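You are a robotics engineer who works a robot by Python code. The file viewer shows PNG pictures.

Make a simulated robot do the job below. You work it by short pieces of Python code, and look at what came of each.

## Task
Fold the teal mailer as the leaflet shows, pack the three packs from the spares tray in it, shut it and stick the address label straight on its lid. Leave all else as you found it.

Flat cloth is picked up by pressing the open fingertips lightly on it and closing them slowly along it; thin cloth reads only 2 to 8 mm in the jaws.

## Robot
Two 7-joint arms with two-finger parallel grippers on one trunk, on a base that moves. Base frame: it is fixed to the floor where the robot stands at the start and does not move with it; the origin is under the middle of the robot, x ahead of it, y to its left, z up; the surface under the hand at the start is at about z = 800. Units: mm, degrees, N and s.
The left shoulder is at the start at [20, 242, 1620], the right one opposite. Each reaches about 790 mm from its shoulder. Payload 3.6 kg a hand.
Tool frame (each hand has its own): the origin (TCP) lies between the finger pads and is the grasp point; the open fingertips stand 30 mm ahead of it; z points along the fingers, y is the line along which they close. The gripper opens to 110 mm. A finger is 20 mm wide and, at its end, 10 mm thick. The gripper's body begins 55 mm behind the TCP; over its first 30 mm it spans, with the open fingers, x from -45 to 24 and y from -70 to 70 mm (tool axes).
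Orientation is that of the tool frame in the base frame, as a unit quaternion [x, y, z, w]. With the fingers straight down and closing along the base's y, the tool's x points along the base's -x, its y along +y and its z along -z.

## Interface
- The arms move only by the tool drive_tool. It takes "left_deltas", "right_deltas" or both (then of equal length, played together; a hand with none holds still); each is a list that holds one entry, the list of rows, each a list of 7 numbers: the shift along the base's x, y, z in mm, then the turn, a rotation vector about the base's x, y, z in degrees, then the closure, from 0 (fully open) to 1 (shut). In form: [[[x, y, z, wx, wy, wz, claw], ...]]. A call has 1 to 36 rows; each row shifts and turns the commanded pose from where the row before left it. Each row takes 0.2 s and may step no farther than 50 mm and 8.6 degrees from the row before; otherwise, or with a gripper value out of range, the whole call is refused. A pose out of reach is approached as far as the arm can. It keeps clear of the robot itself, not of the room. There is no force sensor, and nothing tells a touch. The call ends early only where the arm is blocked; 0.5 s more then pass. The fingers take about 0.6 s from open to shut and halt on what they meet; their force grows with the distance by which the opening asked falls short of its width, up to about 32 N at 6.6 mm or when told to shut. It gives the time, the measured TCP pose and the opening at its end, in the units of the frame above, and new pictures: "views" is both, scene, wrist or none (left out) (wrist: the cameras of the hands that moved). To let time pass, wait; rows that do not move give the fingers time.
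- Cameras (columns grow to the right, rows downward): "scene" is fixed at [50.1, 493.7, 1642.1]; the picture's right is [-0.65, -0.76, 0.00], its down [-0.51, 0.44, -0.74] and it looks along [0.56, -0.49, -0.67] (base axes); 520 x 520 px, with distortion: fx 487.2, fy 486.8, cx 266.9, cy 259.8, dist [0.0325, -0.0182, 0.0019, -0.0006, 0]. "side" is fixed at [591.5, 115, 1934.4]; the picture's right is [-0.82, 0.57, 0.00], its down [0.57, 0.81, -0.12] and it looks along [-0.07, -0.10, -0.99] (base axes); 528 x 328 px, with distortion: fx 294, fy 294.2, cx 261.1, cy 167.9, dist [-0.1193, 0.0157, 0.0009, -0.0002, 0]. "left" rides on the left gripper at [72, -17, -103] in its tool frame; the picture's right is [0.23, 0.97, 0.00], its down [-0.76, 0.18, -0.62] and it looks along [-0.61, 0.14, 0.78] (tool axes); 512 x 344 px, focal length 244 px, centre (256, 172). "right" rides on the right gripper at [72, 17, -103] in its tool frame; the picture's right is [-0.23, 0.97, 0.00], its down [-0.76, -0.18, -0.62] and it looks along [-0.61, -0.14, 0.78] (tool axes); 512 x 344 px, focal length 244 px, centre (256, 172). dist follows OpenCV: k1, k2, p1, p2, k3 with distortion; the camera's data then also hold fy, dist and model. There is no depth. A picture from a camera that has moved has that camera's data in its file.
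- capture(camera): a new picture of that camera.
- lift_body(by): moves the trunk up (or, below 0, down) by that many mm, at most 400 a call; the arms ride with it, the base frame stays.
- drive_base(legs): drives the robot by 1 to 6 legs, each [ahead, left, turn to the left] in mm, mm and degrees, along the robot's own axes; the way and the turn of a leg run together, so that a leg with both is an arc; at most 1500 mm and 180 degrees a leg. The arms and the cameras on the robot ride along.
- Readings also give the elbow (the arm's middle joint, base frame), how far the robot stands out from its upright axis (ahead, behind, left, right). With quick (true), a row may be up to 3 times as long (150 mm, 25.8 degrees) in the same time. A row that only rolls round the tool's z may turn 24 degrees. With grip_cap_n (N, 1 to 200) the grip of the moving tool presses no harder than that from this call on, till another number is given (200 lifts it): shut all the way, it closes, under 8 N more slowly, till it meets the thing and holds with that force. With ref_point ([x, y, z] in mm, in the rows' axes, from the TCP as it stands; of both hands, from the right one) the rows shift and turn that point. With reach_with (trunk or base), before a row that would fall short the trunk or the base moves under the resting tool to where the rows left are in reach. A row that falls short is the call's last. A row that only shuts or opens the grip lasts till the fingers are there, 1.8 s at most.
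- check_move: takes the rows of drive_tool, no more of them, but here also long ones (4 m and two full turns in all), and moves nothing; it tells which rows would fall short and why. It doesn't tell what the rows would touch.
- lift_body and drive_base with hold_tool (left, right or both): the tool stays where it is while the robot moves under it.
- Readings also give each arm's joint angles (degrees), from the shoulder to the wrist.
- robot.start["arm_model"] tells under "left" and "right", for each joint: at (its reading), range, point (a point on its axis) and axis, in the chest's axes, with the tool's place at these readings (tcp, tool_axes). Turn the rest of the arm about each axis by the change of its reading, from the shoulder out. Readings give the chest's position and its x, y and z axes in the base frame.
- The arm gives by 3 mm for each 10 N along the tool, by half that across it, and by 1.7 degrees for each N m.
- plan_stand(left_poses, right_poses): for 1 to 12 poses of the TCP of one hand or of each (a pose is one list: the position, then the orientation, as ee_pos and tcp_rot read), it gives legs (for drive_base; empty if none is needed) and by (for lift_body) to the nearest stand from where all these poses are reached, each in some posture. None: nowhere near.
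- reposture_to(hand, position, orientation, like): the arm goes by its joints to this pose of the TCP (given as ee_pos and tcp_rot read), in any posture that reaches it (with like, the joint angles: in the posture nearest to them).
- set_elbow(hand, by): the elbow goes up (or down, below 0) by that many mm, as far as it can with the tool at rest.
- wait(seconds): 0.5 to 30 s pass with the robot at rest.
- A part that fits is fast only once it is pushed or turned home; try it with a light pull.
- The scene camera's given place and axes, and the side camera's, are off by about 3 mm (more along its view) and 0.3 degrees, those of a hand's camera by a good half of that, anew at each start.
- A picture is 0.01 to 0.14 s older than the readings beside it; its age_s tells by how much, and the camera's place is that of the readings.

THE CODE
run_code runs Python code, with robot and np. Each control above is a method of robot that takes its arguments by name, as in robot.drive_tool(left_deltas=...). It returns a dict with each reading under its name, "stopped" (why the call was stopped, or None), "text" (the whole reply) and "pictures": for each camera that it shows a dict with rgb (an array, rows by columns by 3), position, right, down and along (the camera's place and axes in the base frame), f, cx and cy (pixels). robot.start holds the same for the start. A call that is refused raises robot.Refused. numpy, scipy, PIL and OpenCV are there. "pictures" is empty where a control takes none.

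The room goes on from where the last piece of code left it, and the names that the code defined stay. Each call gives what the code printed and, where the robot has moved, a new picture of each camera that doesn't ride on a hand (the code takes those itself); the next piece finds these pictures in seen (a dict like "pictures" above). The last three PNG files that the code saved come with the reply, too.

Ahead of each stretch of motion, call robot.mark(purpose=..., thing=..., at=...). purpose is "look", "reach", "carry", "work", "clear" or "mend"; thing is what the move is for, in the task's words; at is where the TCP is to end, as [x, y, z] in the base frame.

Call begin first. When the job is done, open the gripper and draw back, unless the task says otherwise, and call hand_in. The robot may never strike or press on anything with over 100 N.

Request:
begin()

```text
The code runs in /workdir/runs/start0.
clock: 0.0
left_ee_pos: [348.6, -6.6, 1115.9]
left_tcp_rot: [0.0, 1.0, 0.0, 0.0]
left_finger_gap: 110.0
left_joint angles: [18.4, -5.8, -44.2, 72.8, 44.0, -109.6, 79.2]
left_elbow: [136.3, 190.1, 1334.9]
right_ee_pos: [352.7, -267.6, 1092.5]
right_tcp_rot: [0.0, 1.0, 0.001, 0.0]
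right_finger_gap: 110.3
right_joint angles: [2.6, 5.6, -1.6, 88.2, 41.4, -110.4, 37.2]
right_elbow: [63.0, -268.9, 1310.2]
trunk travel left (down, up): [-733.0, 30.0]
robot x, y, heading: [-2.0, -1.1, 0.1]
stands out: [410.0, 270.0, 301.0, 337.0]
chest position: [0.4, -1.5, 1620.0]
chest axes: [[1.0, 0.0, -0.0005], [0.0, 1.0, 0.0001], [0.0005, -0.0001, 1.0]]
at 0 s; pictures: scene, side
```

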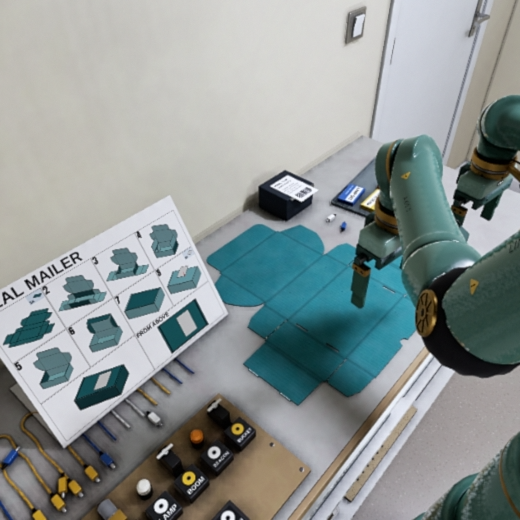

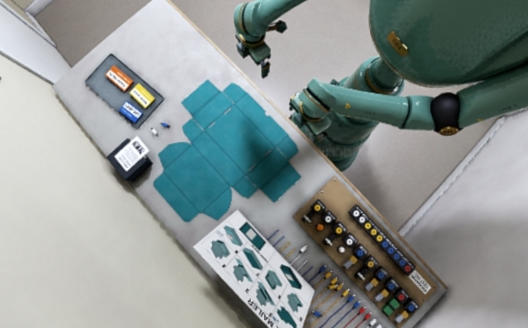

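```python
import numpy as np, cv2, os
from PIL import Image
print(robot.start.keys())
for k,v in robot.start.items():
    if k not in('pictures',): print(k, v)
P={}
for c in ['scene','side','left','right']:
    r=robot.capture(camera=c)
    P[c]=r['pictures'][c]
    print(c,{k:v for k,v in P[c].items() if k!='rgb'})
def save(name,rgb,s=1,box=None):
    im=Image.fromarray(np.asarray(rgb).astype(np.uint8))
    if box: im=im.crop(box)
    im=im.resize((int(im.width*s),int(im.height*s)),Image.LANCZOS); im.save(name)
save('a.png',P['scene']['rgb'],4,(0,180,260,460))
save('b.png',P['left']['rgb'],2)
save('c.png',P['right']['rgb'],2)
```

```text
dict_keys(['stopped', 'text', 'clock', 'left_ee_pos', 'left_tcp_rot', 'left_finger_gap', 'left_joint angles', 'left_elbow', 'right_ee_pos', 'right_tcp_rot', 'right_finger_gap', 'right_joint angles', 'right_elbow', 'trunk travel left (down, up)', 'robot x, y, heading', 'stands out', 'chest position', 'chest axes', 'pictures', 'arm_model'])
stopped None
text clock: 0.0
left_ee_pos: [348.6, -6.6, 1115.9]
left_tcp_rot: [0.0, 1.0, 0.0, 0.0]
left_finger_gap: 110.0
left_joint angles: [18.4, -5.8, -44.2, 72.8, 44.0, -109.6, 79.2]
left_elbow: [136.3, 190.1, 1334.9]
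right_ee_pos: [352.7, -267.6, 1092.5]
right_tcp_rot: [0.0, 1.0, 0.001, 0.0]
right_finger_gap: 110.3
right_joint angles: [2.6, 5.6, -1.6, 88.2, 41.4, -110.4, 37.2]
right_elbow: [63.0, -268.9, 1310.2]
trunk travel left (down, up): [-733.0, 30.0]
robot x, y, heading: [-2.0, -1.1, 0.1]
stands out: [410.0, 270.0, 301.0, 337.0]
chest position: [0.4, -1.5, 1620.0]
chest axes: [[1.0, 0.0, -0.0005], [0.0, 1.0, 0.0001], [0.0005, -0.0001, 1.0]]
clock 0.0
left_ee_pos [348.6, -6.6, 1115.9]
left_tcp_rot [0.0, 1.0, 0.0, 0.0]
left_finger_gap 110.0
left_joint angles [18.4, -5.8, -44.2, 72.8, 44.0, -109.6, 79.2]
left_elbow [136.3, 190.1, 1334.9]
right_ee_pos [352.7, -267.6, 1092.5]
right_tcp_rot [0.0, 1.0, 0.001, 0.0]
right_finger_gap 110.3
right_joint angles [2.6, 5.6, -1.6, 88.2, 41.4, -110.4, 37.2]
right_elbow [63.0, -268.9, 1310.2]
trunk travel left (down, up) [-733.0, 30.0]
robot x, y, heading [-2.0, -1.1, 0.1]
stands out [410.0, 270.0, 301.0, 337.0]
chest position [0.4, -1.5, 1620.0]
chest axes [[1.0, 0.0, -0.0005], [0.0, 1.0, 0.0001], [0.0005, -0.0001, 1.0]]
arm_model {'left': {'at': [18.41, -5.83, -44.23, 72.78, 44.01, -109.57, 79.18], 'range': [[-66.0, 170.0], [-23.0, 147.0], [-147.0, 147.0], [2.0, 144.0], [-164.0, 164.0], [-164.0, 164.0], [-172.0, 172.0]], 'point': [[19.6, 173.8, 0.2], [19.6, 241.9, 0.2], [49.0, 232.4, -88.1], [136.9, 189.9, -285.7], [206.4, 129.2, -314.4], [347.6, -6.5, -314.1], [347.6, -6.5, -369.1]], 'axis': [[0.0, -1.0, 0.0001], [0.9487, 0.0, 0.3161], [-0.3145, 0.1017, 0.9438], [-0.6848, -0.7129, -0.1513], [-0.7211, 0.6929, -0.0013], [-0.8508, -0.1625, 0.4998], [-0.0004, 0.0001, 1.0]], 'slides': [False, False, False, False, False, False, False], 'tcp': [347.7, -6.5, -504.1], 'tool_axes': [[-1.0, 0.0, -0.0004], [0.0, 1.0, -0.0001], [0.0004, -0.0001, -1.0]]},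 'right': {'at': [2.6, 5.61, -1.63, 88.19, 41.4, -110.38, 37.16], 'range': [[-66.0, 170.0], [-23.0, 147.0], [-147.0, 147.0], [2.0, 144.0], [-164.0, 164.0], [-164.0, 164.0], [-172.0, 172.0]], 'point': [[19.6, -173.5, 0.3], [19.6, -241.5, 0.3], [23.8, -250.7, -92.8], [62.8, -271.3, -308.6], [155.4, -271.8, -336.6], [351.1, -266.9, -334.4], [351.2, -266.9, -389.4]], 'axis': [[0.0, -1.0, 0.0001], [-0.999, 0.0, -0.0456], [0.0454, -0.0979, -0.9942], [0.0239, -0.9948, 0.099], [0.9996, 0.0252, 0.0113], [0.5234, -0.6901, -0.4998], [0.0004, -0.0003, -1.0]], 'slides': [False, False, False, False, False, False, False], 'tcp': [351.2, -266.9, -524.4], 'tool_axes': [[-1.0, -0.0001, -0.0004], [-0.0001, 1.0, -0.0002], [0.0004, -0.0003, -1.0]]}}
scene {'position': array([  50.1,  493.7, 1642.1]), 'right': array([-0.6527, -0.7577,  0.    ]), 'down': array([-0.5063,  0.4362, -0.7439]), 'along': array([ 0.5636, -0.4855, -0.6683]), 'f': 487.2, 'cx': 266.9, 'cy': 259.8, 'fy': 486.8, 'dist': array([ 0.0325, -0.0182,  0.0019, -0.0006,  0.    ]), 'model': 'radial', 'age_s': 0.11}
side {'position': array([ 591.5,  115. , 1934.4]), 'right': array([-0.8209,  0.5711,  0.    ]), 'down': array([ 0.5667,  0.8145, -0.1246]), 'along': array([-0.0712, -0.1023, -0.9922]), 'f': 294.0, 'cx': 261.1, 'cy': 167.9, 'fy': 294.2, 'dist': array([-0.1193,  0.0157,  0.0009, -0.0002,  0.    ]), 'model': 'radial', 'age_s': 0.089}
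left {'position': array([ 277.1,  -23.7, 1218.7]), 'right': array([-0.2261,  0.9741,  0.0015]), 'down': array([0.7607, 0.1756, 0.6249]), 'along': array([ 0.6084,  0.1424, -0.7807]), 'f': 244.2, 'cx': 256.0, 'cy': 172.0, 'age_s': 0.024}
right {'position': array([ 279.1, -250.9, 1198.6]), 'right': array([2.286e-01, 9.735e-01, 4.000e-04]), 'down': array([ 0.7623, -0.1793,  0.622 ]), 'along': array([ 0.6056, -0.1419, -0.7831]), 'f': 244.2, 'cx': 256.0, 'cy': 172.0, 'age_s': 0.042}
at 0 s; pictures: a.png, b.png, c.png
```

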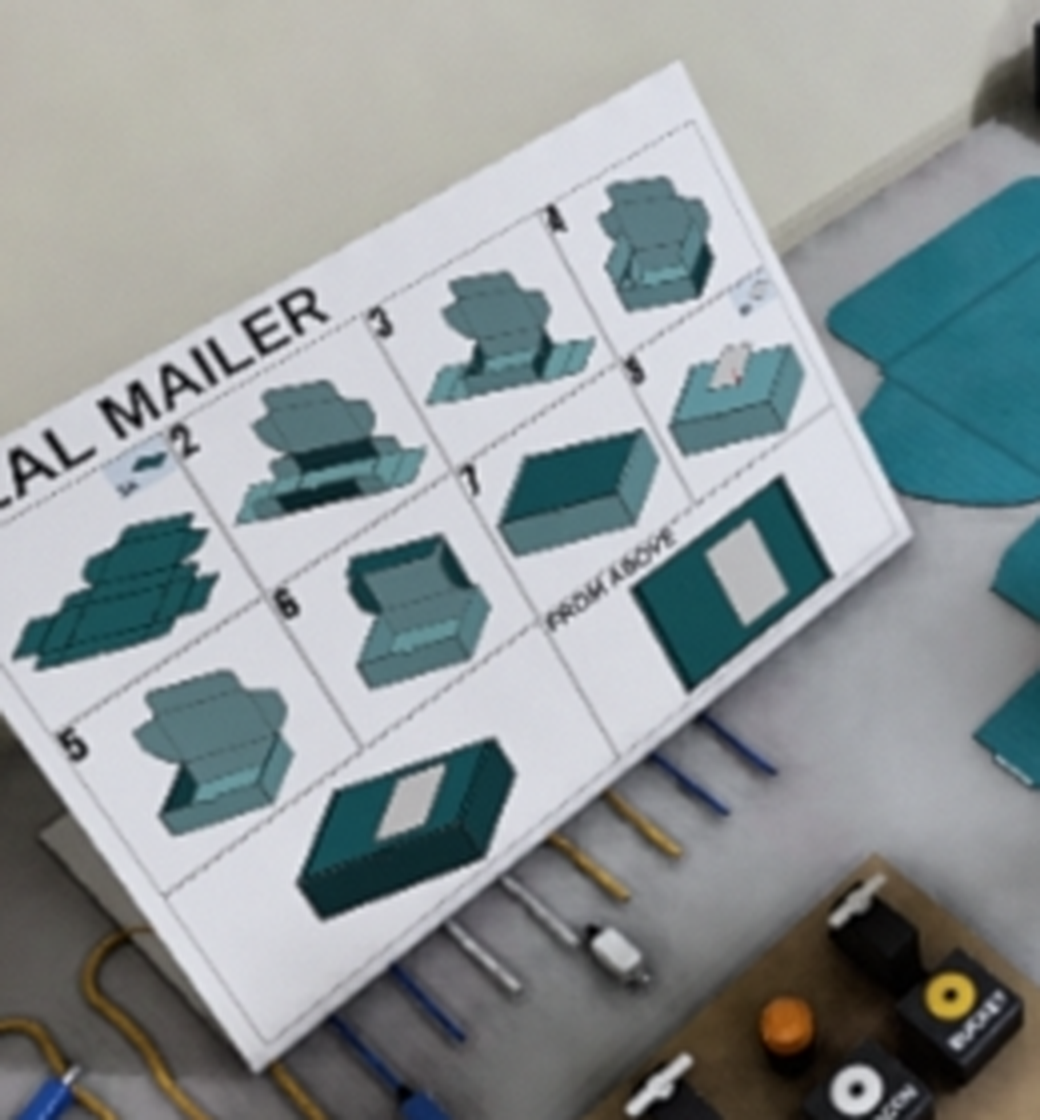

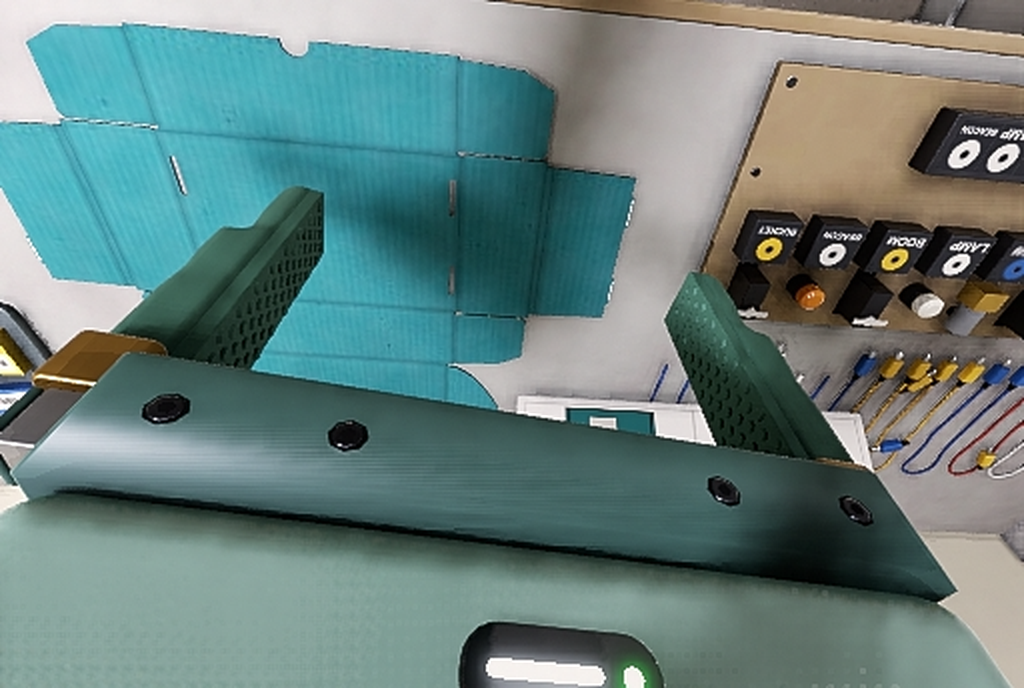

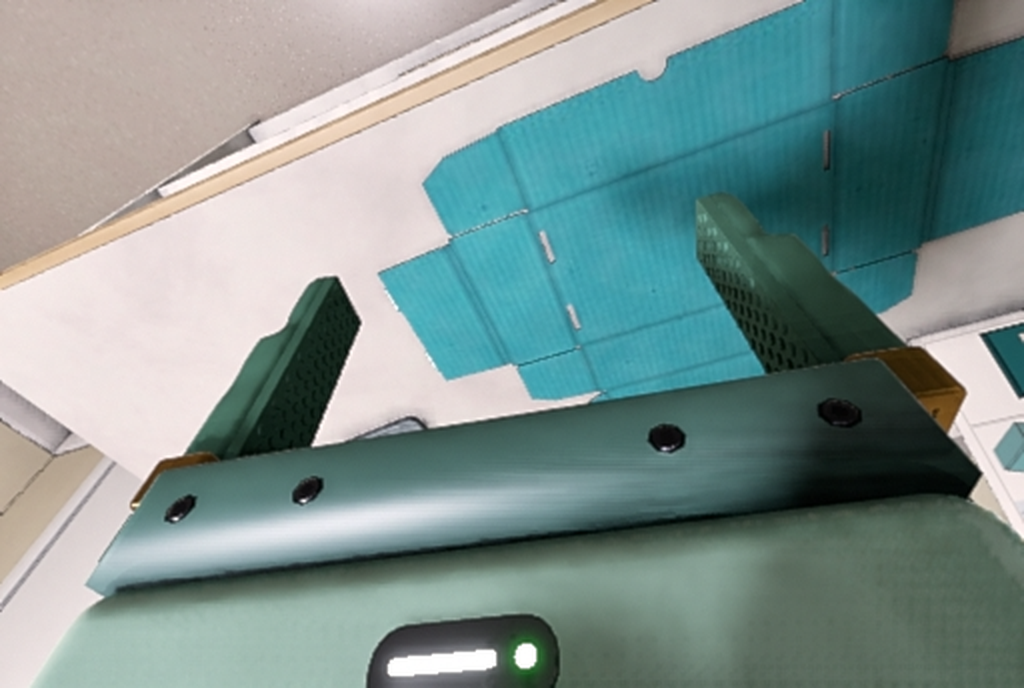

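```python
def proj(cam,X):
    X=np.asarray(X,float); d=X-cam['position']
    x=d@cam['right']; y=d@cam['down']; z=d@cam['along']
    x=x/z;y=y/z
    if 'dist' in cam:
        k1,k2,p1,p2,k3=cam['dist']; r2=x*x+y*y; g=1+k1*r2+k2*r2*r2+k3*r2**3
        x,y=x*g+2*p1*x*y+p2*(r2+2*x*x), y*g+p1*(r2+2*y*y)+2*p2*x*y
    return np.stack([cam['f']*x+cam['cx'],cam.get('fy',cam['f'])*y+cam['cy']],-1)
def ray(cam,u,v):
    K=np.array([[cam['f'],0,cam['cx']],[0,cam.get('fy',cam['f']),cam['cy']],[0,0,1]])
    p=cv2.undistortPoints(np.array([[[u,v]]],float),K,np.array(cam.get('dist',np.zeros(5)),float))[0,0]
    d=cam['right']*p[0]+cam['down']*p[1]+cam['along']; return d/np.linalg.norm(d)
def onz(cam,u,v,z):
    d=ray(cam,u,v); return cam['position']+d*(z-cam['position'][2])/d[2]
def tri(obs):
    A=np.zeros((3,3));b=np.zeros(3)
    for cam,u,v in obs:
        d=ray(cam,u,v);M=np.eye(3)-np.outer(d,d);A+=M;b+=M@cam['position']
    X=np.linalg.solve(A,b)
    return X,[np.round(proj(c,X)-[u,v],1) for c,u,v in obs]
def ortho(cam,x0,x1,y0,y1,z,s=2,grid=50,name=None):
    # image: up = +x, left = +y
    xs=x1-(np.arange(int((x1-x0)*s))+.5)/s; ys=y1-(np.arange(int((y1-y0)*s))+.5)/s
    Y,X=np.meshgrid(ys,xs); Pp=np.stack([X,Y,np.full_like(X,z)],-1)
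    uv=proj(cam,Pp).astype(np.float32)
    im=cv2.remap(np.asarray(cam['rgb']).astype(np.uint8),uv[...,0],uv[...,1],cv2.INTER_CUBIC)
    im=np.ascontiguousarray(im)
    if grid:
        for gx in range(int(np.ceil(x0/grid))*grid,int(x1),grid):
            for gy in range(int(np.ceil(y0/grid))*grid,int(y1),grid):
                cv2.drawMarker(im,(int((y1-gy)*s),int((x1-gx)*s)),(255,0,0),cv2.MARKER_CROSS,7,1)
            cv2.putText(im,str(gx),(2,int((x1-gx)*s)+4),0,0.45,(255,255,0),1)
        for gy in range(int(np.ceil(y0/grid))*grid,int(y1),grid):
            cv2.putText(im,str(gy),(int((y1-gy)*s)-15,14),0,0.45,(255,255,0),1)
    if name: Image.fromarray(im).save(name)
    return im
def avg(c,n=6):
    L=[robot.capture(camera=c)['pictures'][c] for i in range(n)]
    o=dict(L[-1]); o['rgb']=np.mean([l['rgb'] for l in L],0).round().astype(np.uint8); return o
P0={c:avg(c) for c in ['scene','side','left','right']}
ortho(P0['side'],200,900,-600,400,800,1.4,name='a.png')
ortho(P0['scene'],200,900,-600,400,800,1.4,name='b.png')
ortho(P0['left'],200,900,-600,400,800,1.4,name='c.png')
```

```text
at 0 s; pictures: a.png, b.png, c.png
```

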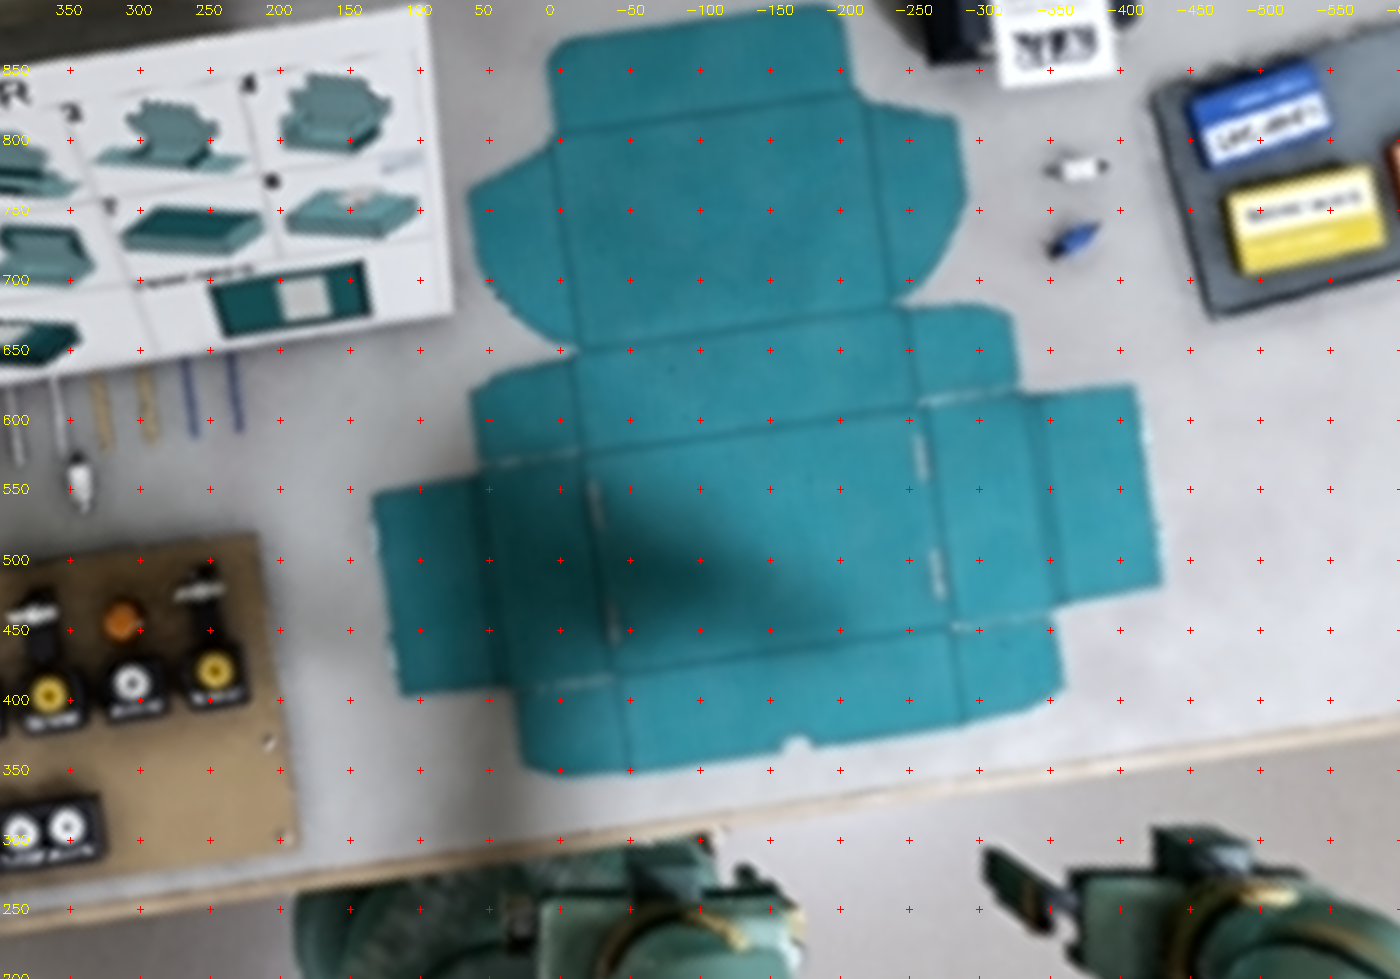

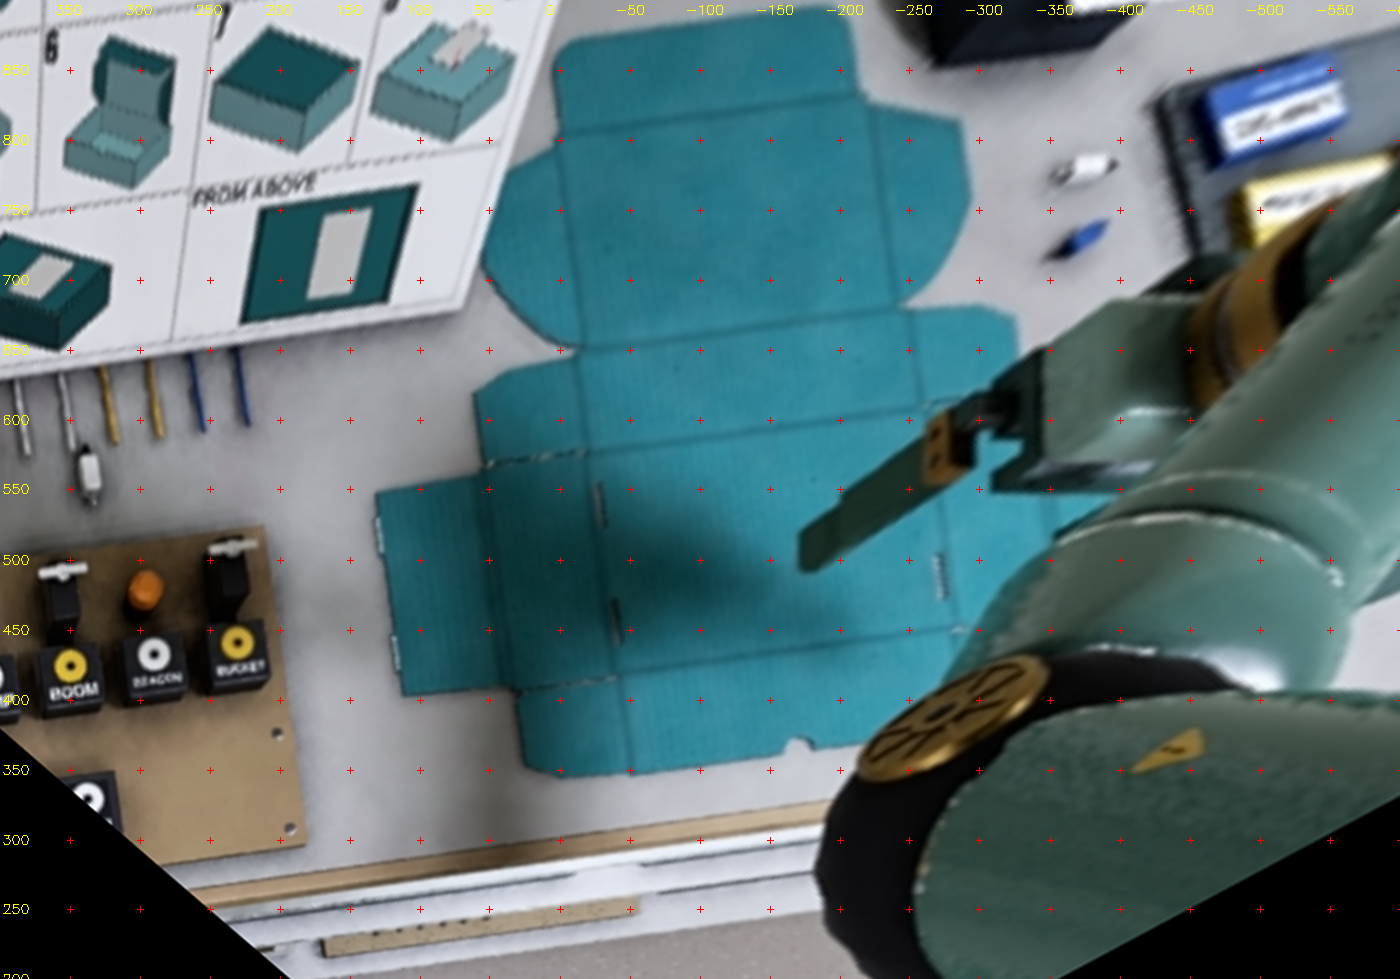

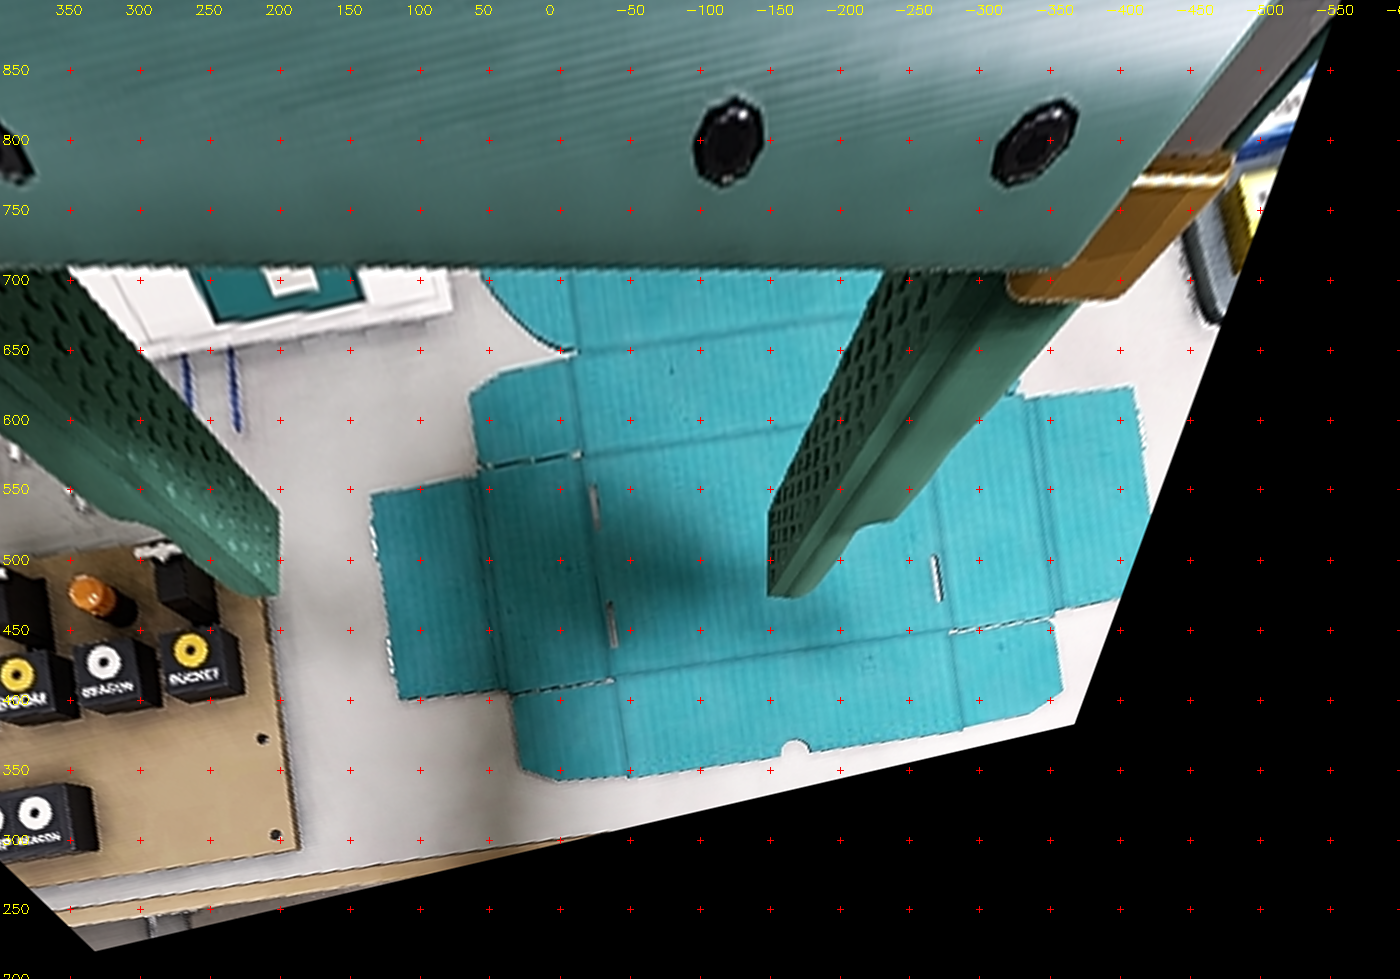

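```python
S=avg('scene',16); P0['scene']=S
src=np.float32([[170.3,195],[228.5,313],[63,448],[-40,298]])
H=cv2.getPerspectiveTransform(src,np.float32([[2000,0],[2000,1400],[0,1400],[0,0]]))
im=cv2.warpPerspective(S['rgb'],H,(2000,1400),flags=cv2.INTER_LANCZOS4)
Image.fromarray(im[100:600,:]).save('a.png')
Image.fromarray(im[480:1400,:]).save('b.png')
save('c.png',S['rgb'],6,(240,140,400,260))
```

```text
at 0 s; pictures: a.png, b.png, c.png
```

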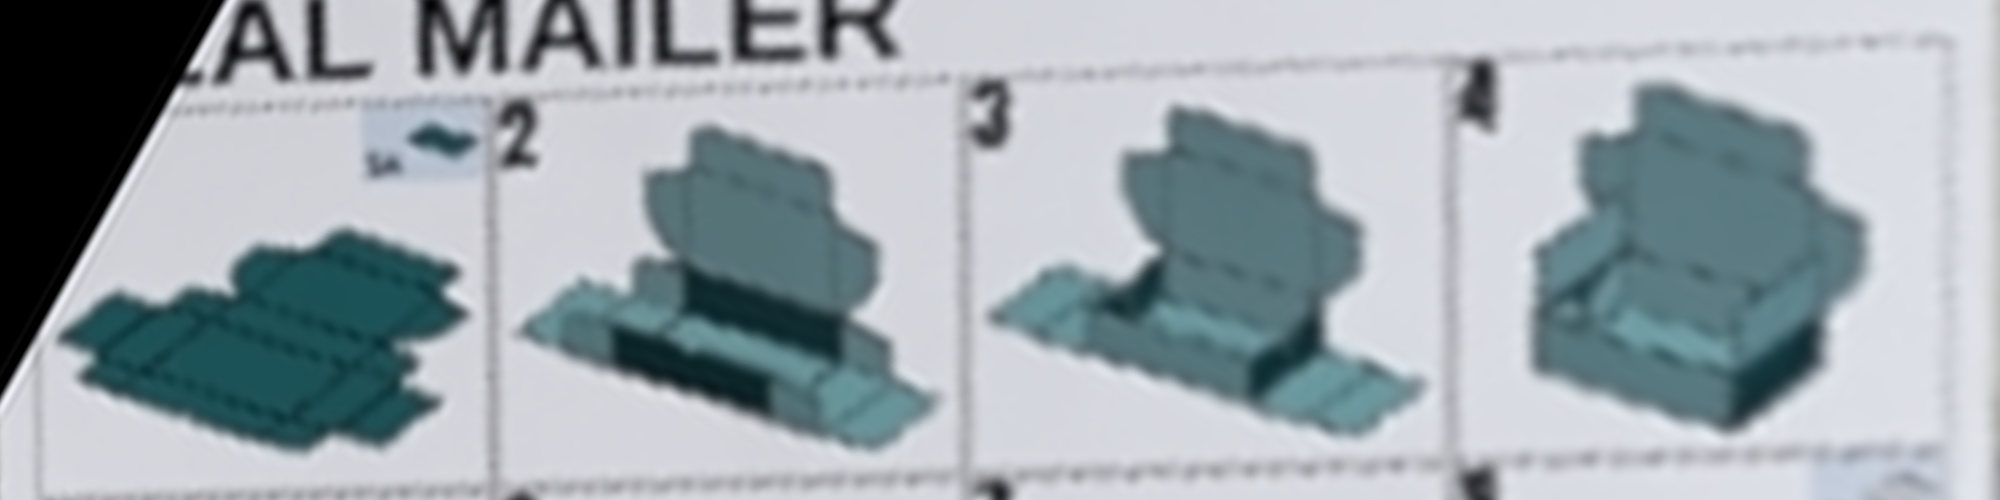

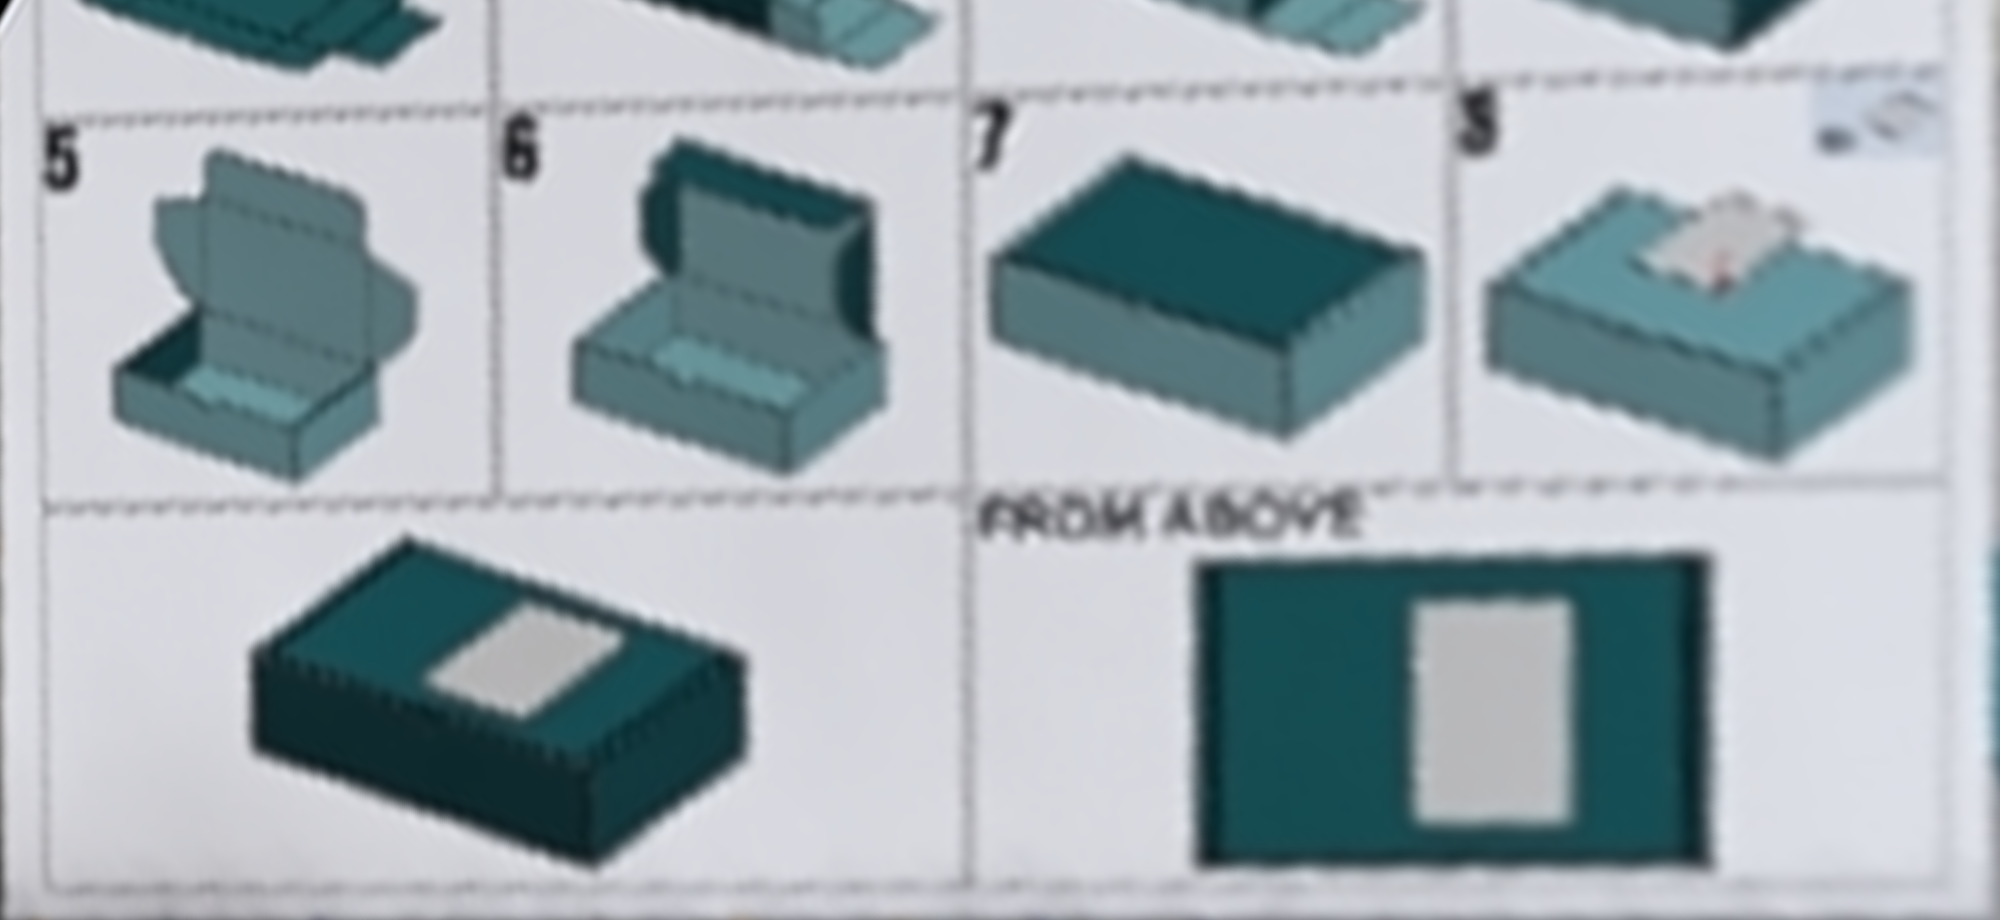

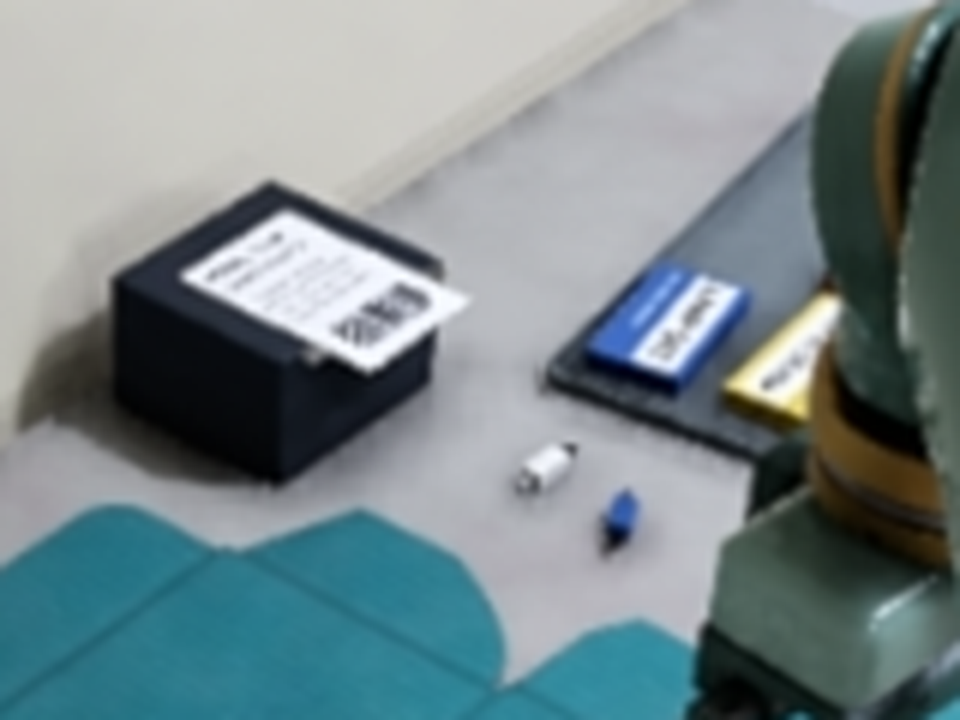

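```python
from scipy.spatial.transform import Rotation as Rot
BOX=dict(o=np.array([513.5,-147.,800.]),a=8.1)
def Rb(B=None):
    B=B or BOX
    return Rot.from_euler('z',B['a'],degrees=True).as_matrix()
def b2w(p,B=None):
    B=B or BOX
    return np.asarray(p,float)@Rb(B).T+B['o']
def w2b(p,B=None):
    B=B or BOX
    return (np.asarray(p,float)-B['o'])@Rb(B)
def orthob(cam,u0,u1,v0,v1,w=2,s=3,grid=20,name=None):
    us=u1-(np.arange(int((u1-u0)*s))+.5)/s; vs=v1-(np.arange(int((v1-v0)*s))+.5)/s
    V,U=np.meshgrid(vs,us); Pp=b2w(np.stack([U,V,np.full_like(U,w)],-1))
    uv=proj(cam,Pp).astype(np.float32)
    uv[((Pp-cam['position'])@cam['along'])<1]=-10
    im=np.ascontiguousarray(cv2.remap(np.asarray(cam['rgb']).astype(np.uint8),uv[...,0],uv[...,1],cv2.INTER_CUBIC))
    if grid:
        for gx in range(int(np.ceil(u0/grid))*grid,int(u1),grid):
            for gy in range(int(np.ceil(v0/grid))*grid,int(v1),grid):
                cv2.drawMarker(im,(int((v1-gy)*s),int((u1-gx)*s)),(255,0,0),cv2.MARKER_CROSS,5,1)
            cv2.putText(im,str(gx),(2,int((u1-gx)*s)+4),0,0.4,(255,0,255),1)
        for gy in range(int(np.ceil(v0/grid))*grid,int(v1),grid):
            cv2.putText(im,str(gy),(int((v1-gy)*s)-15,12),0,0.4,(255,0,255),1)
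    if name: Image.fromarray(im).save(name)
    return im
orthob(P0['left'],-200,200,-300,300,name='a.png')
orthob(P0['right'],-200,200,-300,300,name='b.png')
orthob(P0['side'],-200,420,-300,300,s=2.5,name='c.png')
q=[0,1,0,0]
print(robot.plan_stand(left_poses=[[513,-80,832]+q,[400,130,832]+q,[650,0,900]+q],right_poses=[[350,-200,832]+q,[550,-430,832]+q,[700,-300,900]+q])['text'])
print(robot.plan_stand(right_poses=[[850,-340,900]+q,[820,-500,840]+q,[513,-147,850]+q])['text'])
```

```text
legs: [[75.0, -375.0, 0.0], [0.0, 0.0, 15.0]]
by: -600.0
legs: [[75.0, -375.0, 0.0], [0.0, 0.0, 60.0]]
by: -600.0
at 0 s; pictures: scene, side, a.png, b.png, c.png
```

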